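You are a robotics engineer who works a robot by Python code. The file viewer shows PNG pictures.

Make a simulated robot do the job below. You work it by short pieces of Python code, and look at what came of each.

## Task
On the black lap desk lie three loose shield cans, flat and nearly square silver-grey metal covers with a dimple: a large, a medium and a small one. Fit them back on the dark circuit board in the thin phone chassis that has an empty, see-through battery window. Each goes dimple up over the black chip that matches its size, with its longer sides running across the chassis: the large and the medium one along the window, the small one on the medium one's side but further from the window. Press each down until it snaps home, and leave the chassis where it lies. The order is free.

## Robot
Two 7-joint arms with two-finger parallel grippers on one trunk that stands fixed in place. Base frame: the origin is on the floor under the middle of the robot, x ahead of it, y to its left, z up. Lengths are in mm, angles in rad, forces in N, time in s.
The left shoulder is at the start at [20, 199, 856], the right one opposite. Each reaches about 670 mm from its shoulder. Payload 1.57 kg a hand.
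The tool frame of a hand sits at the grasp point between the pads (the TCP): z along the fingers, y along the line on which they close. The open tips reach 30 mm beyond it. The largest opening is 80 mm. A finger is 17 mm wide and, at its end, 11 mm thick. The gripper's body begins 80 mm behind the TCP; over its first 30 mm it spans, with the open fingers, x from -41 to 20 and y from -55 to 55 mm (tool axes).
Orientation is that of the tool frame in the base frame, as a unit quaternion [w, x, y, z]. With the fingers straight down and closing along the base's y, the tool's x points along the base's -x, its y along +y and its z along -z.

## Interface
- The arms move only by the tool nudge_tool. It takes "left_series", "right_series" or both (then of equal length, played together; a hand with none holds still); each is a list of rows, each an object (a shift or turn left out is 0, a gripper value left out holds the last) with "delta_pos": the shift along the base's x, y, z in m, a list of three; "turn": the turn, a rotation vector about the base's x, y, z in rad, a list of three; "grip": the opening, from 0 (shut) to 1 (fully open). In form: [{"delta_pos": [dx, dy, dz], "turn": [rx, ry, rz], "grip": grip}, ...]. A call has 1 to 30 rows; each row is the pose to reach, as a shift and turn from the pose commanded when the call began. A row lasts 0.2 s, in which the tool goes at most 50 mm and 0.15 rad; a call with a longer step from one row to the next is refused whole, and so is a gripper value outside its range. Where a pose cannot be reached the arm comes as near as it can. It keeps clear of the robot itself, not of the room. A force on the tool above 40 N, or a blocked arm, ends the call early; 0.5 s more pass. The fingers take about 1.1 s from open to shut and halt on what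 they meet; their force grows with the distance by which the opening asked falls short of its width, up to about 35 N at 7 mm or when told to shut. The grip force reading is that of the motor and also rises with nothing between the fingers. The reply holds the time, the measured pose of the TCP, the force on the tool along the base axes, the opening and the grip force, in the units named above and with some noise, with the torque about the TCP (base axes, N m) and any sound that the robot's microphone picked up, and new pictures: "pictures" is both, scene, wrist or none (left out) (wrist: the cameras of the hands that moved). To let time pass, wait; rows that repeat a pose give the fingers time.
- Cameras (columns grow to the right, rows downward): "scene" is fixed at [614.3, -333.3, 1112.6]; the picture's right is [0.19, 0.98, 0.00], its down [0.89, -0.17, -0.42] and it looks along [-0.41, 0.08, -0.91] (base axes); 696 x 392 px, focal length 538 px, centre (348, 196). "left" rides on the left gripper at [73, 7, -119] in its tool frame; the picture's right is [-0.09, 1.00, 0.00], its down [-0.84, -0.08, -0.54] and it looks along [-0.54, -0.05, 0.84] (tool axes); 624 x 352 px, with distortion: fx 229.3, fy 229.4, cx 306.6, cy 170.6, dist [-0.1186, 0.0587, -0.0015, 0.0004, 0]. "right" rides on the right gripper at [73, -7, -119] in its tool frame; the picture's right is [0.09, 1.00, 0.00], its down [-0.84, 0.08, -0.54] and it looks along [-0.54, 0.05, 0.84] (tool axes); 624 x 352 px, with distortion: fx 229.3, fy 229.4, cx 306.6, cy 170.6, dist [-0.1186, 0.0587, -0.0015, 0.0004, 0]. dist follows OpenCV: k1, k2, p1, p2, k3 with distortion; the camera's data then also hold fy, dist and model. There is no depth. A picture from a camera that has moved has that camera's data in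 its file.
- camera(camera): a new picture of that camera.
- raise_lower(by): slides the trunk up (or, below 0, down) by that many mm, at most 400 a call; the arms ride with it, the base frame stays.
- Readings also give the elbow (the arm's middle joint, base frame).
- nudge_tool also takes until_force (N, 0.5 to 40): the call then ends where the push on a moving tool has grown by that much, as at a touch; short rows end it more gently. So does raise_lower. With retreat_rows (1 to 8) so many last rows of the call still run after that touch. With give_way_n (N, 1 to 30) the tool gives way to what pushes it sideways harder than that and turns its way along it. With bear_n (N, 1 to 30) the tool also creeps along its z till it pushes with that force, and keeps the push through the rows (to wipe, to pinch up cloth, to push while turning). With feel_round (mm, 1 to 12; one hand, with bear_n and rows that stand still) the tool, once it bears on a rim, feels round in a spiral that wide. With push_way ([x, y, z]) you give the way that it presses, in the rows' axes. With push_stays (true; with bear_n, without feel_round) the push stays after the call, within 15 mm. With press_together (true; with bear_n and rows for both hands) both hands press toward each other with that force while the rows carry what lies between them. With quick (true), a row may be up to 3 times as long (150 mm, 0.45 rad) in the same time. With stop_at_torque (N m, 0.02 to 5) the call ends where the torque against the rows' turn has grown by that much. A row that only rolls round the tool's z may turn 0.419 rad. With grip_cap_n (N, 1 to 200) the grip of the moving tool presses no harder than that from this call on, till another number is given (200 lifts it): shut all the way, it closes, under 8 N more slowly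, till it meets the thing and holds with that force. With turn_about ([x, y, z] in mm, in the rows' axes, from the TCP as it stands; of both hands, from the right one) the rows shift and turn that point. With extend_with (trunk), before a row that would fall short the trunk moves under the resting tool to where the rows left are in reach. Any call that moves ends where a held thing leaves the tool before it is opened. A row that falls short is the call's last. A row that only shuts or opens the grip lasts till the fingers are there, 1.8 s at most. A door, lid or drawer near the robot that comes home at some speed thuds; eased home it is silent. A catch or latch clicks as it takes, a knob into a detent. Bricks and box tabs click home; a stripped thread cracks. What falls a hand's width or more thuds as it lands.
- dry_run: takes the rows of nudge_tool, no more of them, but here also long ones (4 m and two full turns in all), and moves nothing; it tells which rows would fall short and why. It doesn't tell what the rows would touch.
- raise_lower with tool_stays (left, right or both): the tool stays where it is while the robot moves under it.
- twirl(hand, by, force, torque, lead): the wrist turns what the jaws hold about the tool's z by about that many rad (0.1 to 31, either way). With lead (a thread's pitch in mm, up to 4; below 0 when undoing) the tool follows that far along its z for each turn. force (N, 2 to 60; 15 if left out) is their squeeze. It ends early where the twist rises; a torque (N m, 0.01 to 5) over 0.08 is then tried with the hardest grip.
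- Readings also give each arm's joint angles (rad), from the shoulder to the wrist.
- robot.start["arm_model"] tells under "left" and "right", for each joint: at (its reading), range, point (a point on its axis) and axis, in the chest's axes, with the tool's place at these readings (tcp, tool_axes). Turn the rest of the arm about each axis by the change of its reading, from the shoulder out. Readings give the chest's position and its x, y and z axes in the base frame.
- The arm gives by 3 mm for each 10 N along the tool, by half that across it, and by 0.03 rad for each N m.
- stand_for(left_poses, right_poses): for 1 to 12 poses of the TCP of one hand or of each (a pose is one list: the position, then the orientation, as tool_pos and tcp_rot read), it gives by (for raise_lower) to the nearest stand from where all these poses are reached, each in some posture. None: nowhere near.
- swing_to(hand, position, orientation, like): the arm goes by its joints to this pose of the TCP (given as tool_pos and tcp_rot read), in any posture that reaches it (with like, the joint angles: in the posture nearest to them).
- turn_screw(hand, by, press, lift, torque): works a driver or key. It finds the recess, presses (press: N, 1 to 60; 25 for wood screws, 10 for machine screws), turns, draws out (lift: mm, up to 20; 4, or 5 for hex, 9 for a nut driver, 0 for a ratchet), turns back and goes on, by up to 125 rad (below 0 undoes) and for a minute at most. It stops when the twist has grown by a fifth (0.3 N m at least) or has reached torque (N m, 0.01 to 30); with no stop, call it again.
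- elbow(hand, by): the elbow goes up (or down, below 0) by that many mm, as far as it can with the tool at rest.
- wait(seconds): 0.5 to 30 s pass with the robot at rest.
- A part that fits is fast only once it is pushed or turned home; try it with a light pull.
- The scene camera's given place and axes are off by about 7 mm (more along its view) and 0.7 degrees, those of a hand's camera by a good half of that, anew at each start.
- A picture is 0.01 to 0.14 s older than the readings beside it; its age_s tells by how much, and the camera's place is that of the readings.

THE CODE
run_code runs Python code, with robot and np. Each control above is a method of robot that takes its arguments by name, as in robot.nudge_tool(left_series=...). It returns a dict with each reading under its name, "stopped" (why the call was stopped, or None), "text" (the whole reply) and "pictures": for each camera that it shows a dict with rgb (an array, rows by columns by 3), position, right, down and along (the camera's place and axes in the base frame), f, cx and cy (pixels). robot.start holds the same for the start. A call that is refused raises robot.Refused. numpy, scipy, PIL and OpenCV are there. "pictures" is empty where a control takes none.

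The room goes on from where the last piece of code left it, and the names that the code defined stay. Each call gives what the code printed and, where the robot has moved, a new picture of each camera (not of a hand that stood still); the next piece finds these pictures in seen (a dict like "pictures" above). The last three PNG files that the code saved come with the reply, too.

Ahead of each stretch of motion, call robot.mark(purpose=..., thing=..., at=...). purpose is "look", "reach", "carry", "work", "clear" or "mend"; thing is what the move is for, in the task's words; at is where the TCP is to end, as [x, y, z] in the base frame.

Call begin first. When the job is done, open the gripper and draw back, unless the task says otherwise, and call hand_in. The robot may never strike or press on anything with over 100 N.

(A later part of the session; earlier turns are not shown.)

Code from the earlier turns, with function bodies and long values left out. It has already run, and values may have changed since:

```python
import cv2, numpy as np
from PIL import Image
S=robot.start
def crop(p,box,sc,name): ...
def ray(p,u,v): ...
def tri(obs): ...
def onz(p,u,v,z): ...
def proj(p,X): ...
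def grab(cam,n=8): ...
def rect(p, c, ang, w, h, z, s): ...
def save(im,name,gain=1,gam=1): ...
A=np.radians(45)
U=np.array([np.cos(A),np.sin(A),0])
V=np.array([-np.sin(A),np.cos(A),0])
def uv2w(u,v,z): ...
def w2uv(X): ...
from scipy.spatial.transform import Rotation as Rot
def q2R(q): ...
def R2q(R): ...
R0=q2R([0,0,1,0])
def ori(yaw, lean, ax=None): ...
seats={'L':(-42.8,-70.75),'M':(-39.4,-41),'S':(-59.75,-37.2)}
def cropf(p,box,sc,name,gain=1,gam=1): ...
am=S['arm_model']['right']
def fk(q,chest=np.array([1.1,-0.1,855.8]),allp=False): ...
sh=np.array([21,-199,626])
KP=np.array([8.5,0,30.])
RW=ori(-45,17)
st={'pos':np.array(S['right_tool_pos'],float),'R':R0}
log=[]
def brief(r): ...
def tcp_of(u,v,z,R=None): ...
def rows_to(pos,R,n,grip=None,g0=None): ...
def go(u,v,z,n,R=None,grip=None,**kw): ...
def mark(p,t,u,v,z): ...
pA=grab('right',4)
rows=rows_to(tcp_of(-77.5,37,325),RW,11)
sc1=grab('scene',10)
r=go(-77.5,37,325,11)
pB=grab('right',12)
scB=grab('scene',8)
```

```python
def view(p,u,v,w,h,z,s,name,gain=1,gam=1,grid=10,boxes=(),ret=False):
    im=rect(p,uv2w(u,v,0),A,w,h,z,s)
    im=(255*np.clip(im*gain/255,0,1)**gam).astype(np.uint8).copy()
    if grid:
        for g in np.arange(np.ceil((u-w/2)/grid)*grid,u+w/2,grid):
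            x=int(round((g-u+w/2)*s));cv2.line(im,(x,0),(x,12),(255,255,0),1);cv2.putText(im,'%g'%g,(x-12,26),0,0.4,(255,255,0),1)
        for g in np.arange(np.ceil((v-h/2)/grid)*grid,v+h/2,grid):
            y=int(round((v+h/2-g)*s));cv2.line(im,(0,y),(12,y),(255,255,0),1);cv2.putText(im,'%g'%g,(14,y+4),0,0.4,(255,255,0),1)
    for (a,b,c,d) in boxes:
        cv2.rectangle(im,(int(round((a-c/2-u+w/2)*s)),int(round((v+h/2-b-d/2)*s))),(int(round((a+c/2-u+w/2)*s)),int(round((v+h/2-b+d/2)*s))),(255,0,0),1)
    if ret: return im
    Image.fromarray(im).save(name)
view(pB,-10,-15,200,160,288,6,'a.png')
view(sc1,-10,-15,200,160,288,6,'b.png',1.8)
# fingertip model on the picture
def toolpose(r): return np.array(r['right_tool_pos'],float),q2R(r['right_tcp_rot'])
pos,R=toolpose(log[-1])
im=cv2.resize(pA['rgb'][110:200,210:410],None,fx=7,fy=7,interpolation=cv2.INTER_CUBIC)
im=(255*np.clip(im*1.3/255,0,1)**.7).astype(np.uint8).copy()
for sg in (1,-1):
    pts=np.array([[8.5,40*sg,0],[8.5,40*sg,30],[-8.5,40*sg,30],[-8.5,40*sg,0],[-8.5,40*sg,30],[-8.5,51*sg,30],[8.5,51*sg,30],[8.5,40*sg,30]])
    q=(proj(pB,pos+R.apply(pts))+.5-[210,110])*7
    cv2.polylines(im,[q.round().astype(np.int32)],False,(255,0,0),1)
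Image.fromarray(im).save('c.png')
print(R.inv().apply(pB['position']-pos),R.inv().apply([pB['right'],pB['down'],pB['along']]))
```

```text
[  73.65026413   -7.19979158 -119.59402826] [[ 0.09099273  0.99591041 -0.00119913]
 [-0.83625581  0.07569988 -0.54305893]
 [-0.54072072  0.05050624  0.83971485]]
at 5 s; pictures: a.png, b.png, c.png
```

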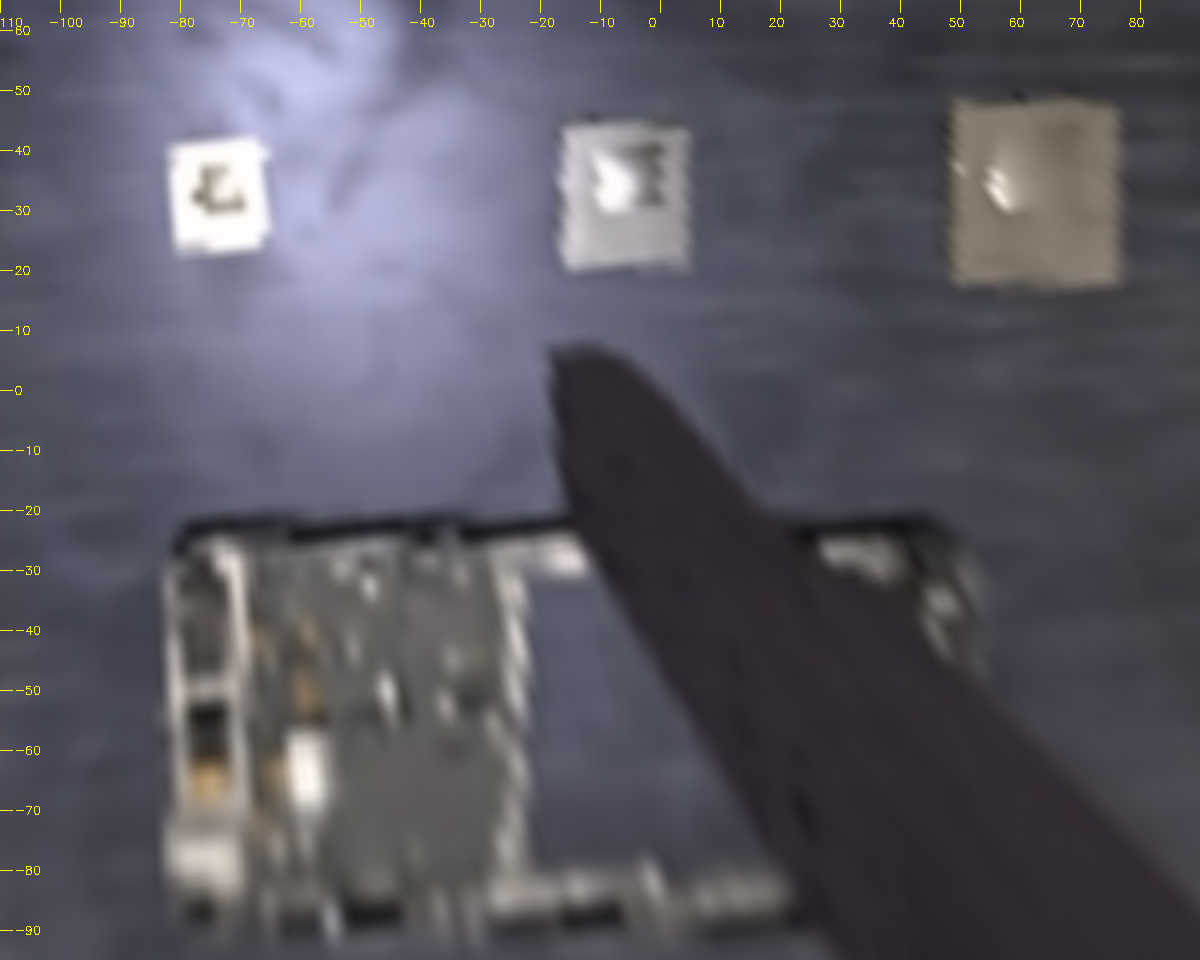

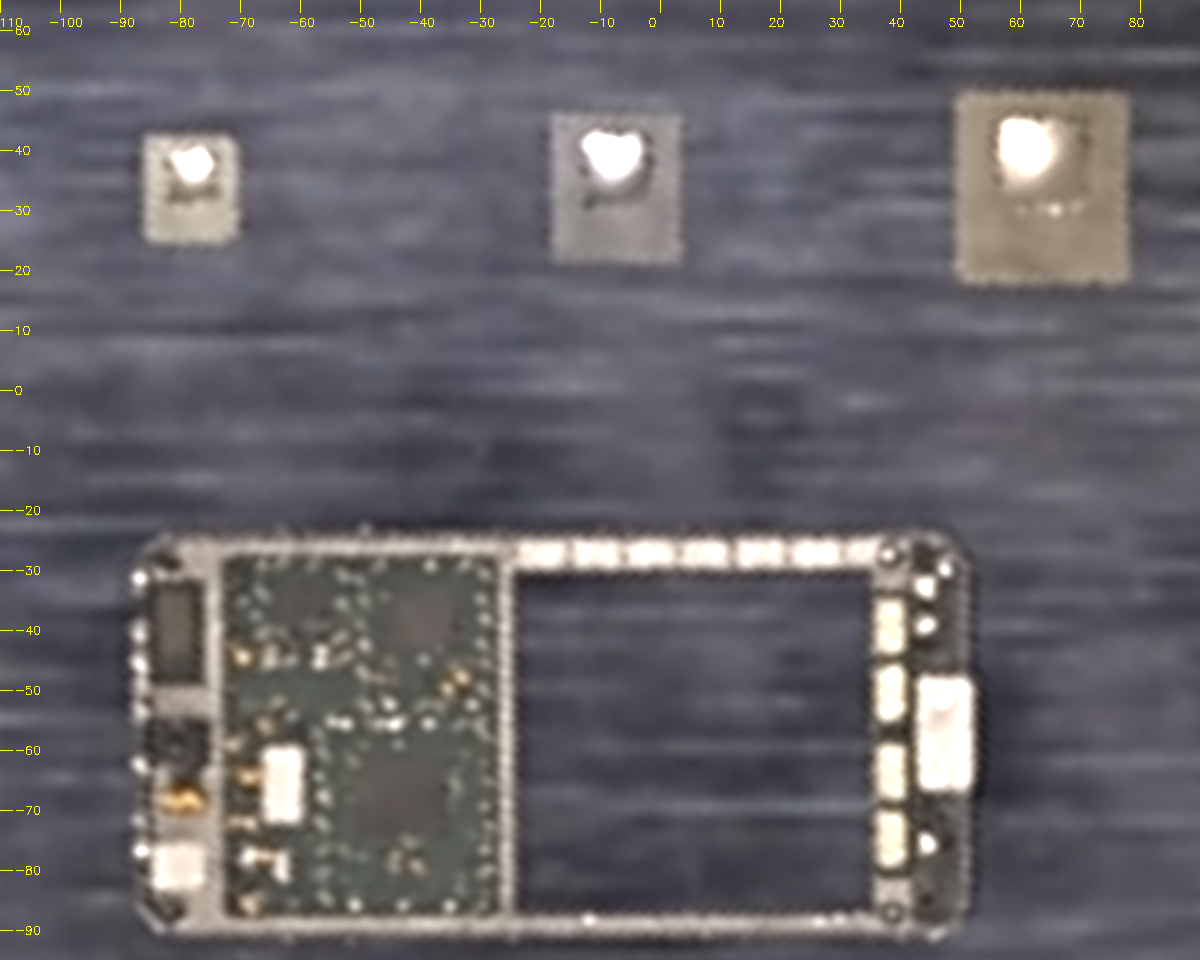

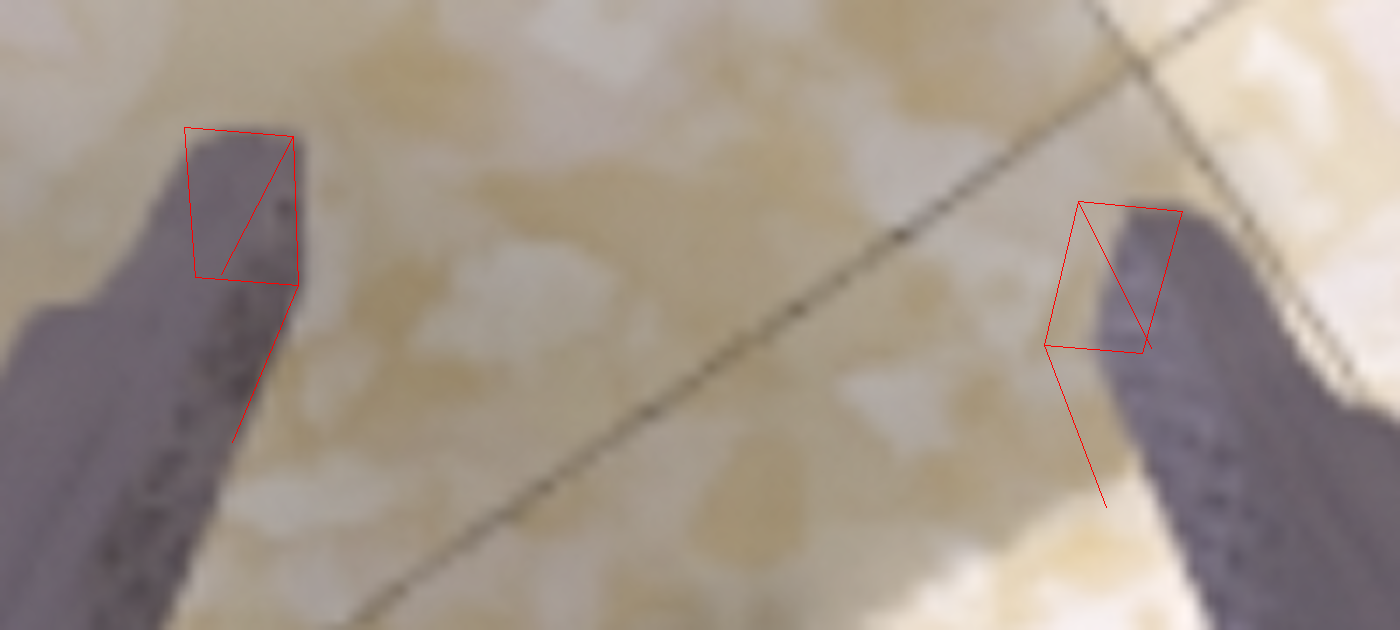

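```python
ps=[robot.camera(camera='right') for i in range(6)]
for q in ps: print(q['pictures']['right']['position'],q['pictures']['right']['along'])
print(ps[0]['text'],ps[0]['taken'])
print(np.std(ps[0]['pictures']['right']['rgb'].astype(float)-ps[1]['pictures']['right']['rgb']))
cropf(pB,(295,85,505,150),7,'a.png',1.2,0.8)
cropf(scB,(185,165,305,290),9,'b.png',1.6,0.8)
```

```text
[ 227.9 -369.4  448.3] [ 0.5734 -0.5047 -0.6454]
[ 227.9 -369.4  448.3] [ 0.5734 -0.5047 -0.6454]
[ 227.9 -369.4  448.3] [ 0.5734 -0.5047 -0.6454]
[ 227.9 -369.4  448.3] [ 0.5734 -0.5047 -0.6454]
[ 227.9 -369.4  448.3] [ 0.5734 -0.5047 -0.6454]
[ 227.9 -369.4  448.3] [ 0.5734 -0.5047 -0.6454]
taken 
3.258455966948343
at 5 s; pictures: a.png, b.png
```

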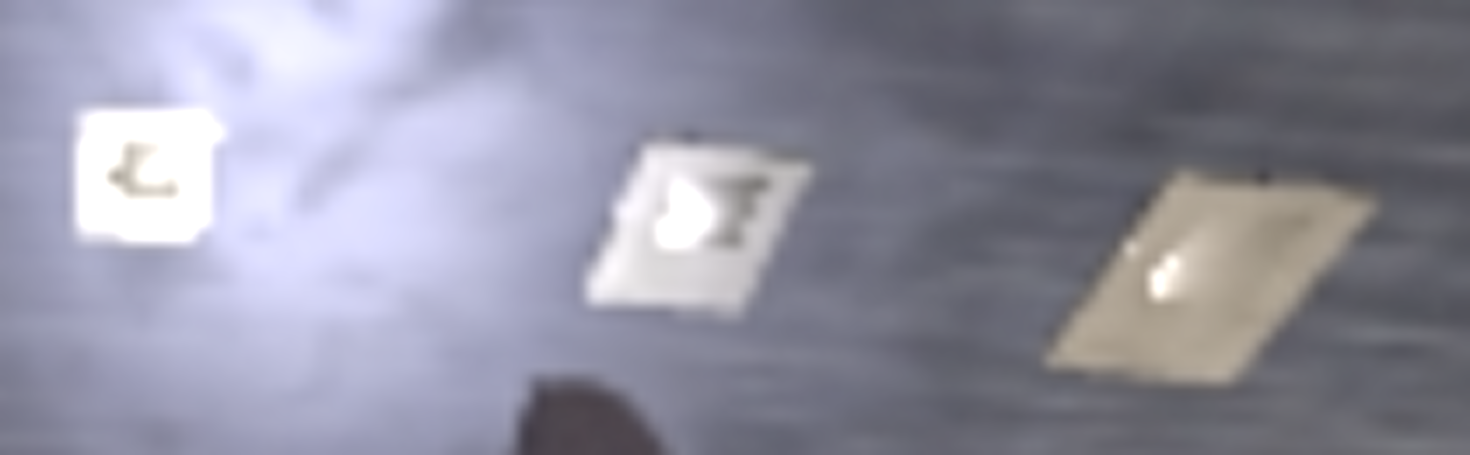

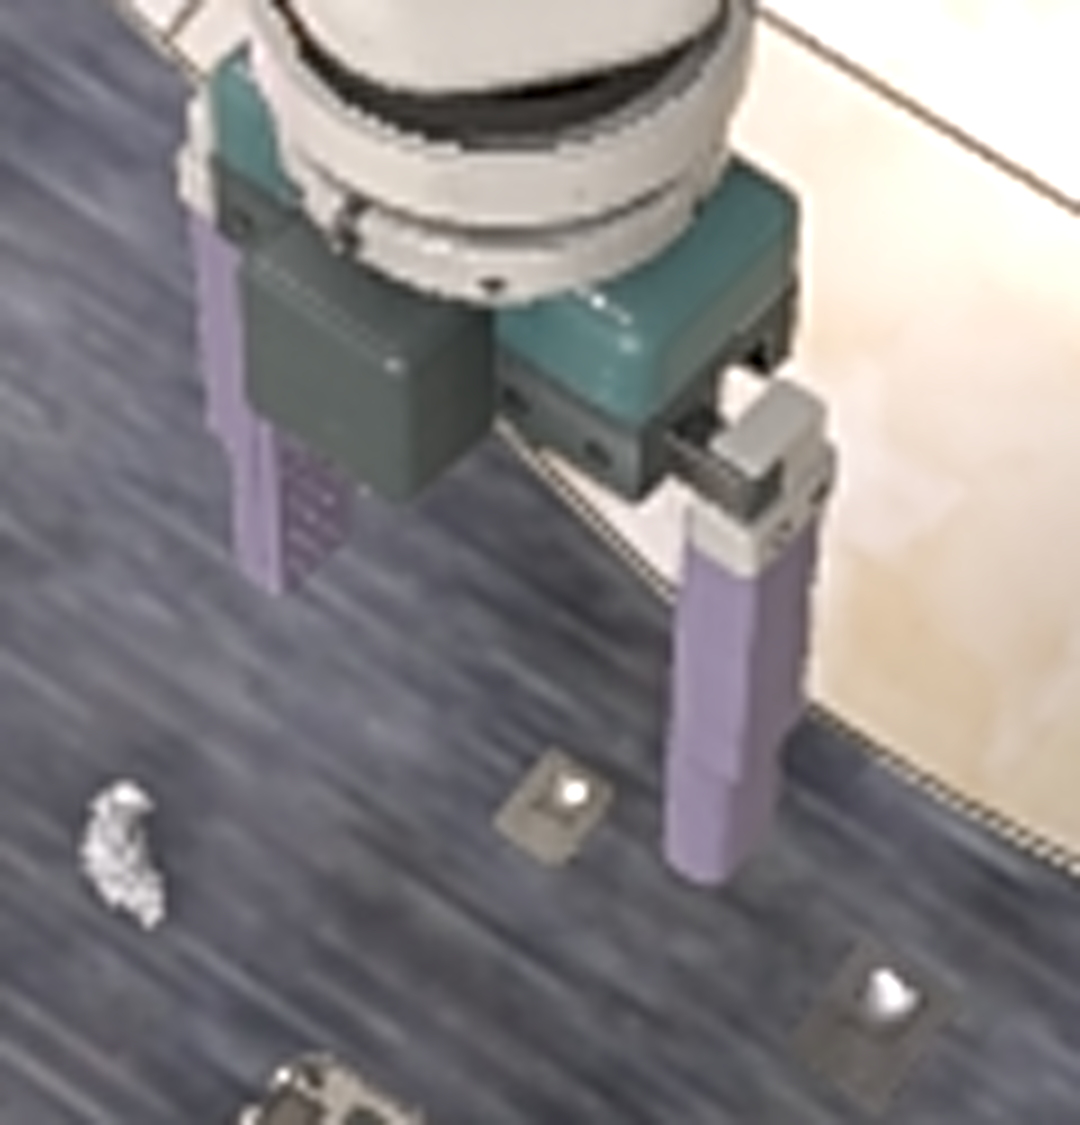

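```python
r=robot.raise_lower(by=-22);st['pos'][2]-=22;brief(r)
pB2=grab('right',10)
r=go(-76.2,36,294,6,grip=26)
pC=grab('right',12); scC=grab('scene',8)
cropf(pC,(255,100,425,225),8,'a.png',1.2,0.8)
view(pB2,-10,-15,200,160,285,6,'b.png')
cropf(scC,(205,215,285,290),12,'c.png',1.6,0.8)
```

```text
t 6.2 stop None K [-79.27  36.16 303.03] rot [-0.07 -0.   -0.19] F [ 0.4 -0.1  0.4] open 80.2 0.0 []
t 8.6 stop None K [-77.01  36.02 293.03] rot [-0.07 -0.   -0.19] F [-1.3  0.3  0.8] open 26.8 0.0 []
at 9 s; pictures: scene, right, left, a.png, b.png, c.png
```

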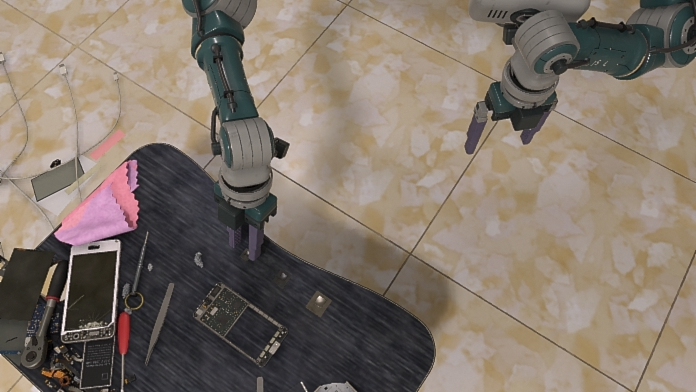

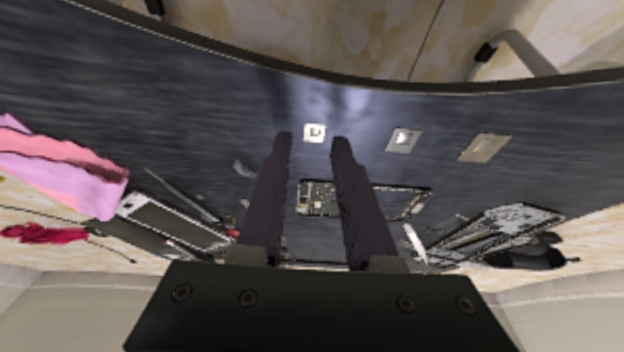

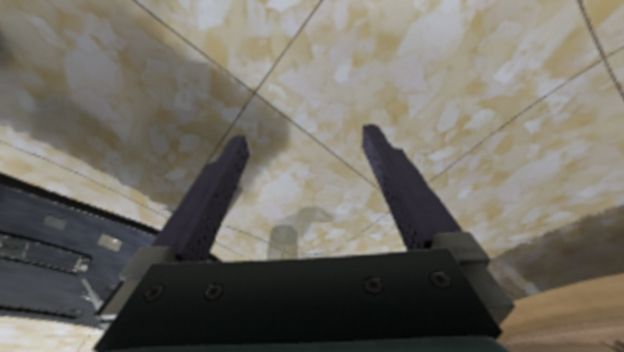

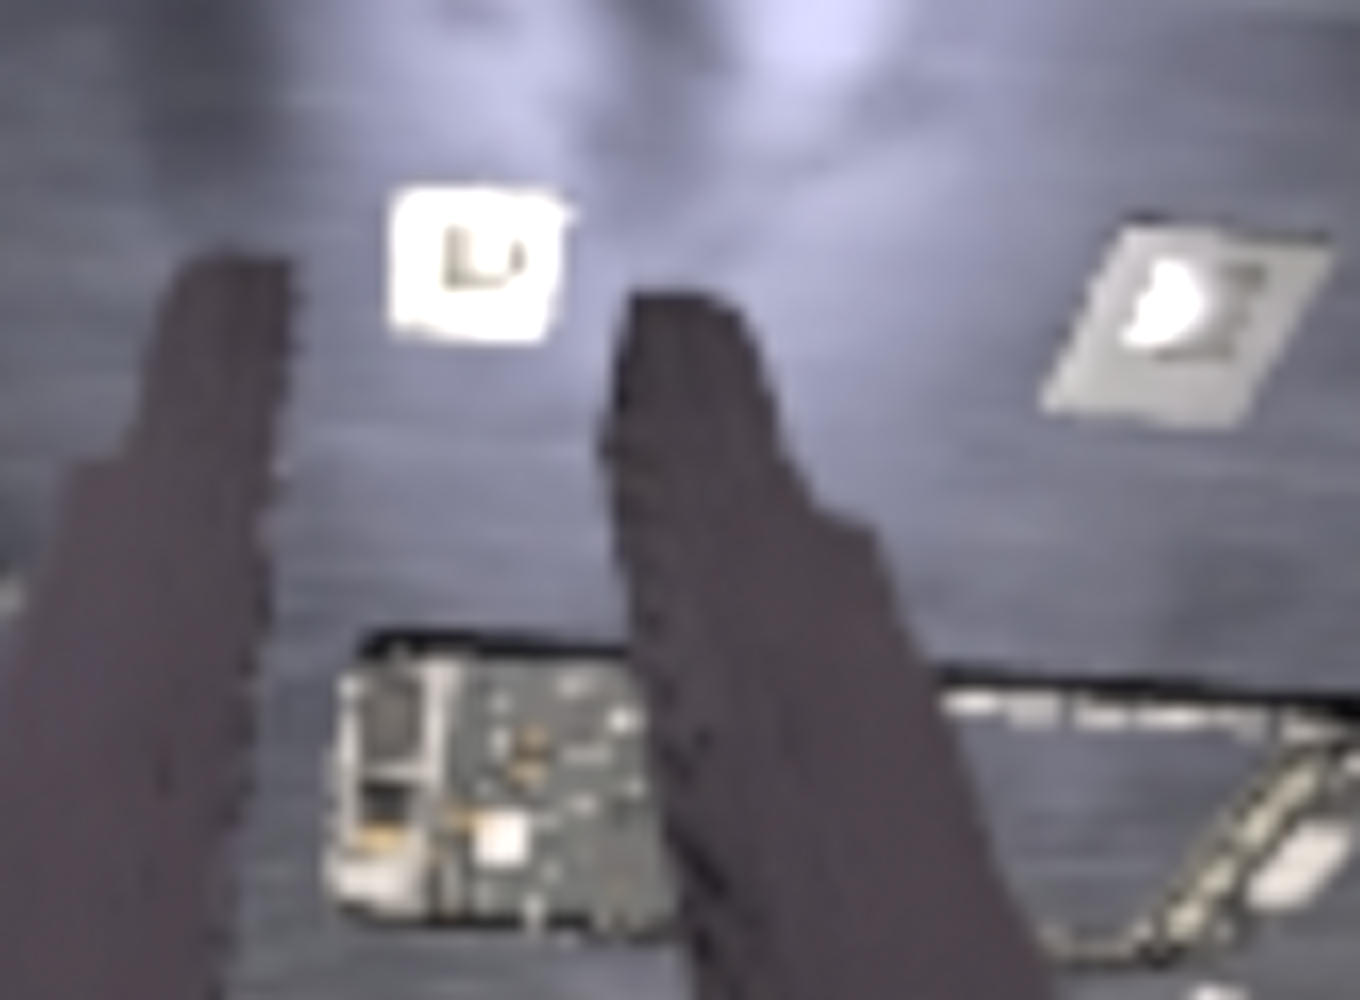

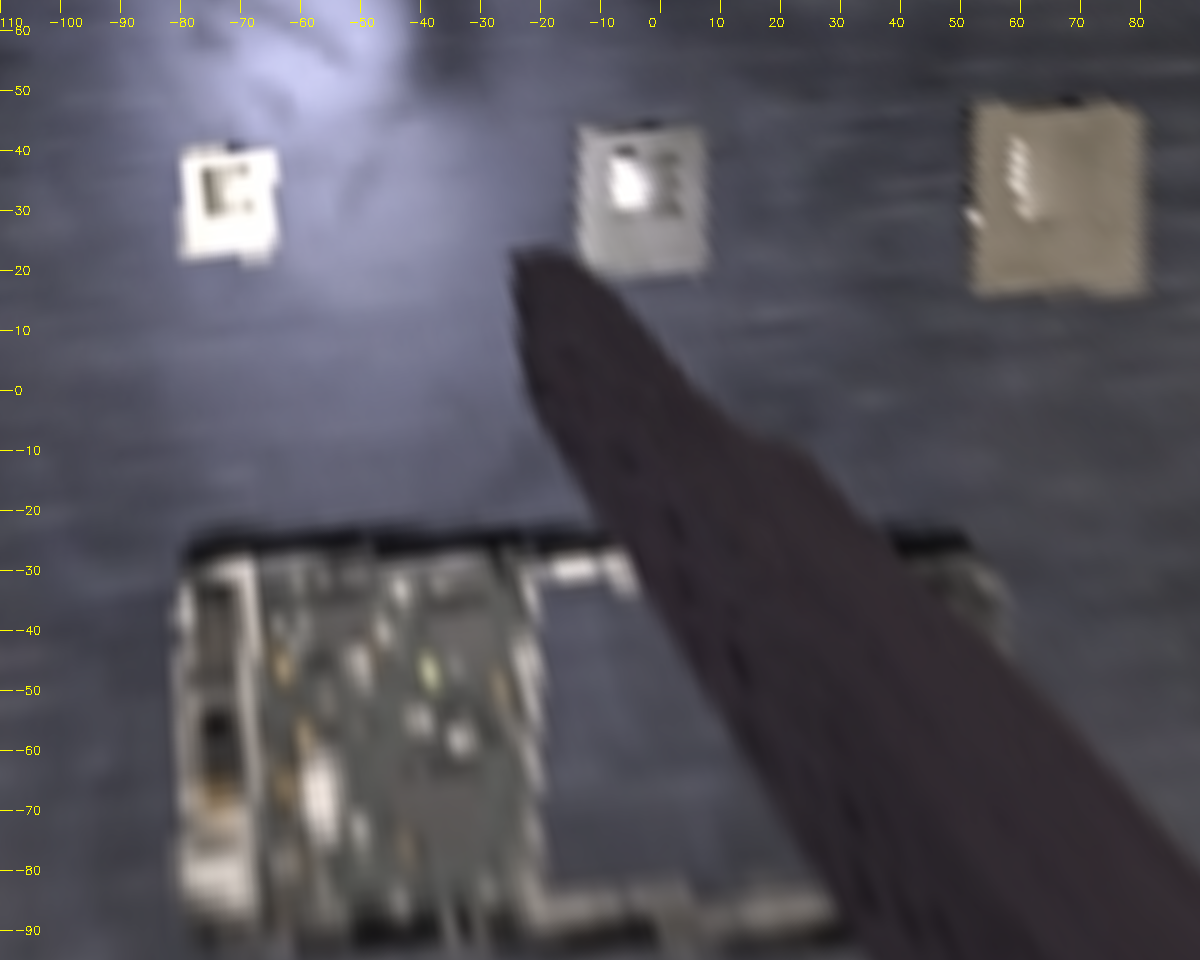

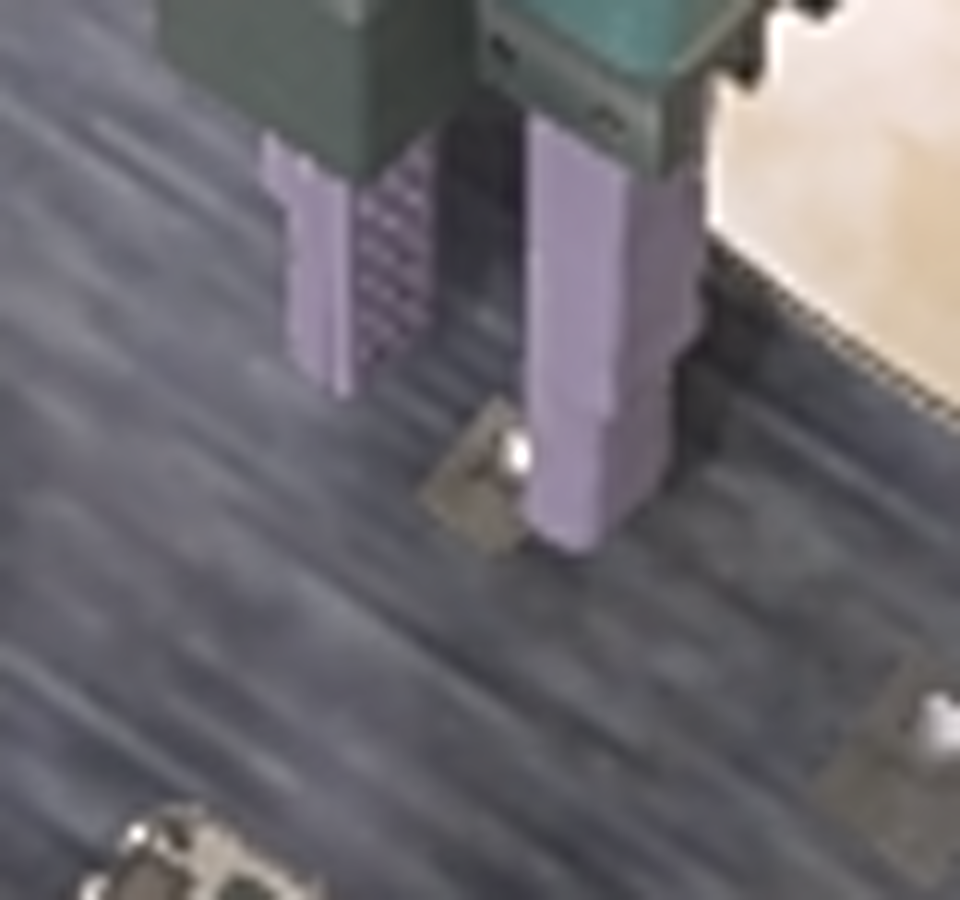

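```python
def lin(du,dv,dz,n,grip=None,hold=0,**kw):
    d=du*U+dv*V+np.array([0,0,dz])
    rows=[{'delta_pos':list(map(float,d*min(i,n)/n/1000))} for i in range(1,n+hold+1)]
    if grip is not None:
        for w in rows: w['grip']=float(grip/80)
    r=robot.nudge_tool(right_series=rows,**kw)
    st['pos']=st['pos']+d
    if r['stopped']: st['pos']=np.array(r['right_tool_pos'],float)
    brief(r);return r
rows=[{'delta_pos':list(map(float,(U*min(i*.5,1.0)+np.array([0,0,-0.8*i]))/1000))} for i in range(1,17)]
r=robot.nudge_tool(right_series=rows,until_force=2.5);brief(r);print(r['text'])
st['pos']=np.array(r['right_tool_pos'],float)
pD=grab('right',12); scD=grab('scene',8)
cropf(pD,(270,110,360,170),14,'a.png',1.2,0.8)
cropf(scD,(205,215,285,290),12,'c.png',1.6,0.8)
```

```text
t 12.1 stop None K [-76.51  36.66 280.83] rot [-0.07 -0.   -0.19] F [ 0.1 -0.1 -0.2] open 26.8 0.1 []
t: 12.1
left_tool_pos: [240.0, -26.5, 383.1]
left_tcp_rot: [0.0, 0.001, 1.0, 0.0]
left_ft_force: [-0.2, 0.1, -0.4]
left_torque: [0.01, 0.0, 0.0]
left_opening: 80.1
left_grasp_force: 0.1
left_joint angles: [0.829, 0.014, -1.187, 1.819, 0.862, -2.009, 1.489]
left_elbow: [203.0, 175.7, 513.8]
right_tool_pos: [309.5, -437.7, 312.0]
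right_tcp_rot: [0.137, 0.38, 0.913, -0.057]
right_ft_force: [0.1, 0.0, -0.2]
right_torque: [-0.02, 0.01, 0.02]
right_opening: 26.8
right_grasp_force: 0.1
right_joint angles: [-0.005, 1.0, -0.099, 1.653, 0.752, -1.346, 0.942]
right_elbow: [43.4, -398.8, 536.9]
right joints allow a turn about the tool's z of: [4.189, -4.189]
trunk travel left (down, up): [-44.0, 1196.0]
chest position: [-0.3, -0.3, 670.4]
chest axes: [[1.0, 0.0, 0.0], [0.0, 1.0, 0.0], [0.0, 0.0, 1.0]]
at 12 s; pictures: scene, right, a.png, c.png
```

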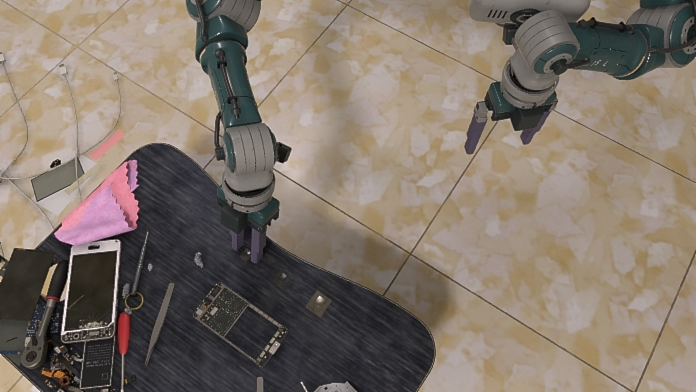

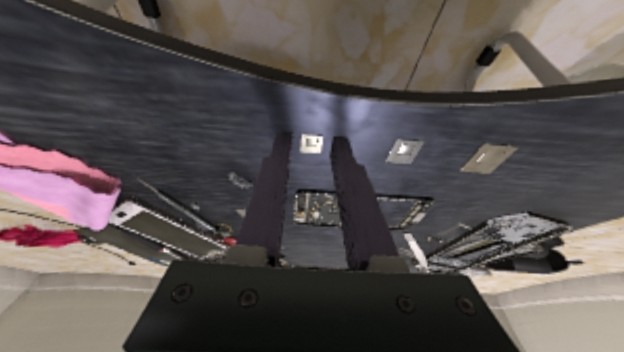

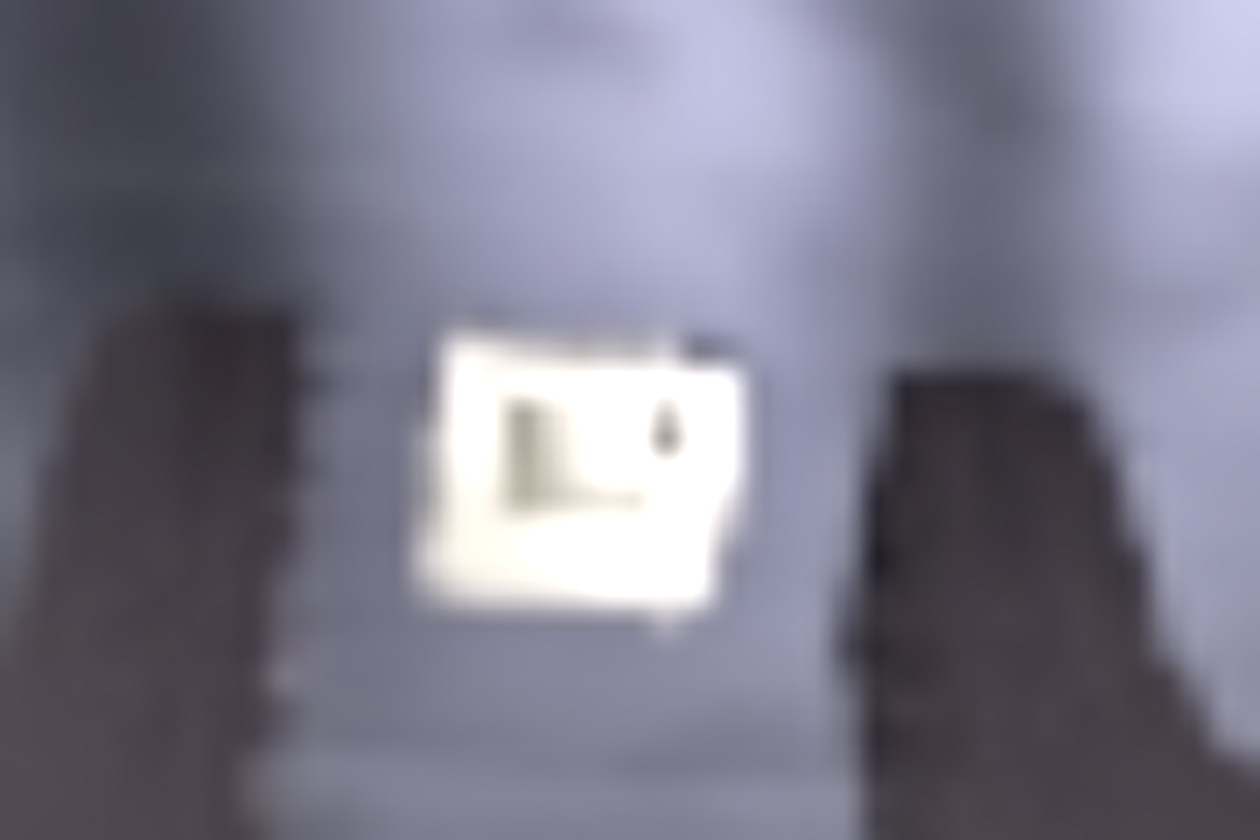

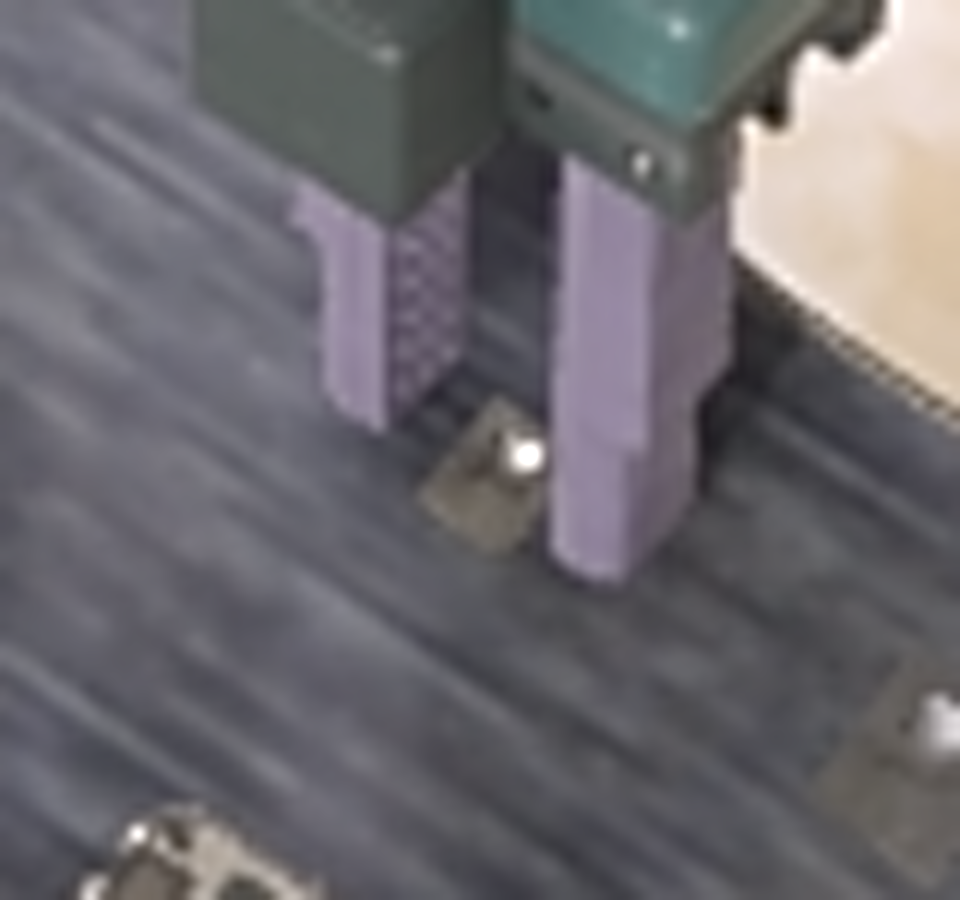

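```python
st['pos']=tcp_of(-75.2,36,294-12.8)
from scipy.optimize import least_squares
from scipy.special import erf
def fitbox(p,u,v,w,h,z,s=5,m=5,show=False):
    # edges of a bright rectangle in the rectified view
    for it in range(3):
        W,H=w+2*m,h+2*m
        g=rect(p,uv2w(u,v,0),A,W,H,z,s); g=g[...,0]*1.5-g[...,2]*0.9
        xs=(np.arange(g.shape[1])+.5)/s-W/2; ys=H/2-(np.arange(g.shape[0])+.5)/s
        px=g[np.abs(ys)<h/2-1.5].mean(0); py=g[:,np.abs(xs)<w/2-1.5].mean(1)
        def edge(t,f,c):
            k=np.abs(t-c)<(4.5 if it==0 else 2.5)
            r=least_squares(lambda a:a[0]+a[1]*erf((t[k]-a[2])/0.8)-f[k],[f[k].mean(),-np.sign(c)*30,c]);return r.x[2]
        l,r_,b,t=edge(xs,px,-w/2),edge(xs,px,w/2),edge(ys,py,-h/2),edge(ys,py,h/2)
        u+=(l+r_)/2;v+=(b+t)/2
    return np.array([u,v,r_-l,t-b])
CS={'S':(15.3,18),'M':(21.2,24.6),'L':(28.6,31.7)}
init={'S':(-72.5,32),'M':(-4,32),'L':(65,32)}
obs=[]
for nm,p in (('B',pB),('B2',pB2),('C',pC),('D',pD)):
    for k in 'SML':
        b=fitbox(p,*init[k],*CS[k],286);print(nm,k,b.round(2))
        obs.append((nm,p,k,proj(p,uv2w(b[0],b[1],286))[0]))
for k,c in zip('SML',((-78,33.3),(-7.2,33.8),(64,33.5))):
    b=fitbox(sc1,*c,*CS[k],288);print('scene',k,b.round(2))
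view(pD,-10,-15,200,160,280,6,'a.png')
view(pB,-10,-15,200,160,280,6,'b.png')
```

```text
B S [-73.46  30.97  15.82  18.52]
B M [-4.78 31.05 21.08 23.84]
B L [64.48 31.31 28.23 31.11]
B2 S [-71.89  31.81  15.44  17.45]
B2 M [-3.49 31.93 20.94 23.75]
B2 L [65.27 32.42 28.31 31.04]
C S [-72.53  30.43  15.41  17.96]
C M [-3.86 30.39 21.05 23.78]
C L [64.8  30.68 28.2  30.84]
D S [-73.38  29.09  14.97  17.38]
D M [-4.78 29.1  20.96 23.66]
D L [64.23 29.24 28.22 30.95]
scene S [-78.16  33.36  15.53  17.69]
scene M [-7.32 33.53 21.43 24.71]
scene L [63.64 33.67 28.8  32.09]
at 12 s; pictures: a.png, b.png
```

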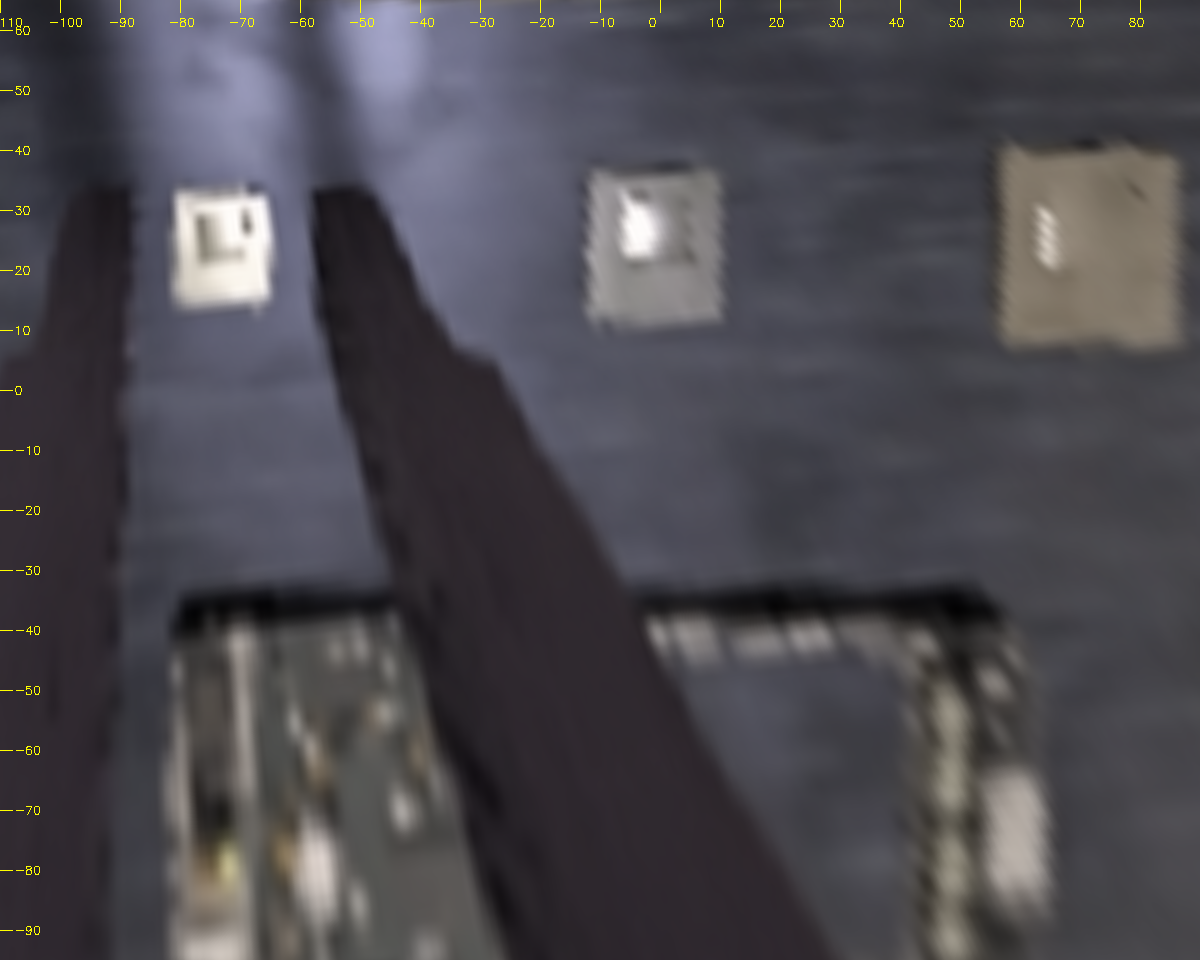

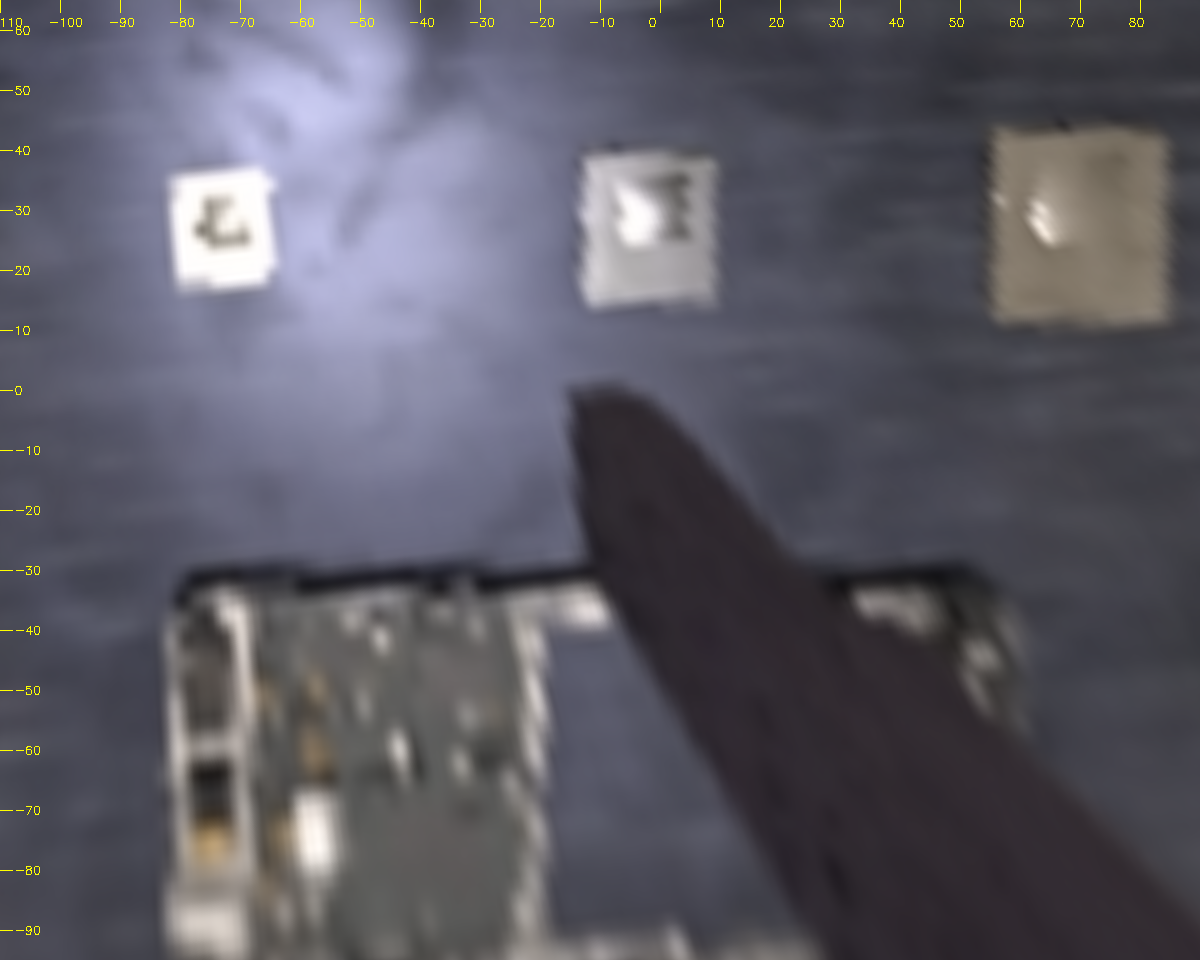

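```python
def path(pts,grip=None,**kw):
    rows=[{'delta_pos':list(map(float,(a*U+b*V+np.array([0,0,c]))/1000))} for a,b,c in pts]
    if grip is not None:
        gs=grip if np.ndim(grip) else [grip]*len(rows)
        for w,g in zip(rows,gs):
            if g is not None: w['grip']=float(g/80)
    r=robot.nudge_tool(right_series=rows,**kw)
    st['pos']=st['pos']+np.array(rows[-1]['delta_pos'])*1000
    if r['stopped']: st['pos']=np.array(r['right_tool_pos'],float)
    brief(r);return r
r=path([(0,-2,0),(0,-4.2,-.1),(0,-5.2,-.3)]+[(0,-5.2,-.3-.4*i) for i in range(1,20)],until_force=2.0)
print(r['text'])
pE=grab('right',12); scE=grab('scene',8)
cropf(pE,(270,110,360,170),14,'a.png',1.2,0.8)
cropf(scE,(205,215,285,290),12,'c.png',1.6,0.8)
```

```text
t 14.2 stop stopped in row 8 (right hand): the force on the tool changed by as much as was asked; the commanded pose now lies on the row's line, as far along as the tool got K [-77.57  30.22 279.23] rot [-0.07 -0.   -0.19] F [ 0.8 -0.6  0.2] open 26.8 0.3 []
t: 14.2
left_tool_pos: [240.1, -26.5, 383.1]
left_tcp_rot: [0.0, 0.001, 1.0, 0.0]
left_ft_force: [0.1, 0.9, -0.5]
left_torque: [-0.01, -0.01, -0.03]
left_opening: 80.1
left_grasp_force: 0.1
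left_joint angles: [0.829, 0.014, -1.187, 1.819, 0.862, -2.011, 1.489]
left_elbow: [203.0, 175.7, 513.8]
right_tool_pos: [313.3, -443.0, 310.4]
right_tcp_rot: [0.137, 0.38, 0.913, -0.057]
right_ft_force: [1.0, 0.1, 0.2]
right_torque: [0.02, -0.02, -0.02]
right_opening: 26.8
right_grasp_force: 0.3
right_joint angles: [0.017, 0.995, -0.11, 1.616, 0.754, -1.335, 0.918]
right_elbow: [49.9, -397.3, 536.2]
right joints allow a turn about the tool's z of: [4.189, -4.189]
trunk travel left (down, up): [-45.0, 1195.0]
chest position: [-0.2, -0.3, 670.4]
chest axes: [[1.0, 0.0, 0.0001], [0.0, 1.0, 0.0], [-0.0001, 0.0, 1.0]]
stopped in row 8 (right hand): the force on the tool changed by as much as was asked; the commanded pose now lies on the row's line, as far along as the tool got
at 14 s; pictures: scene, right, a.png, c.png
```

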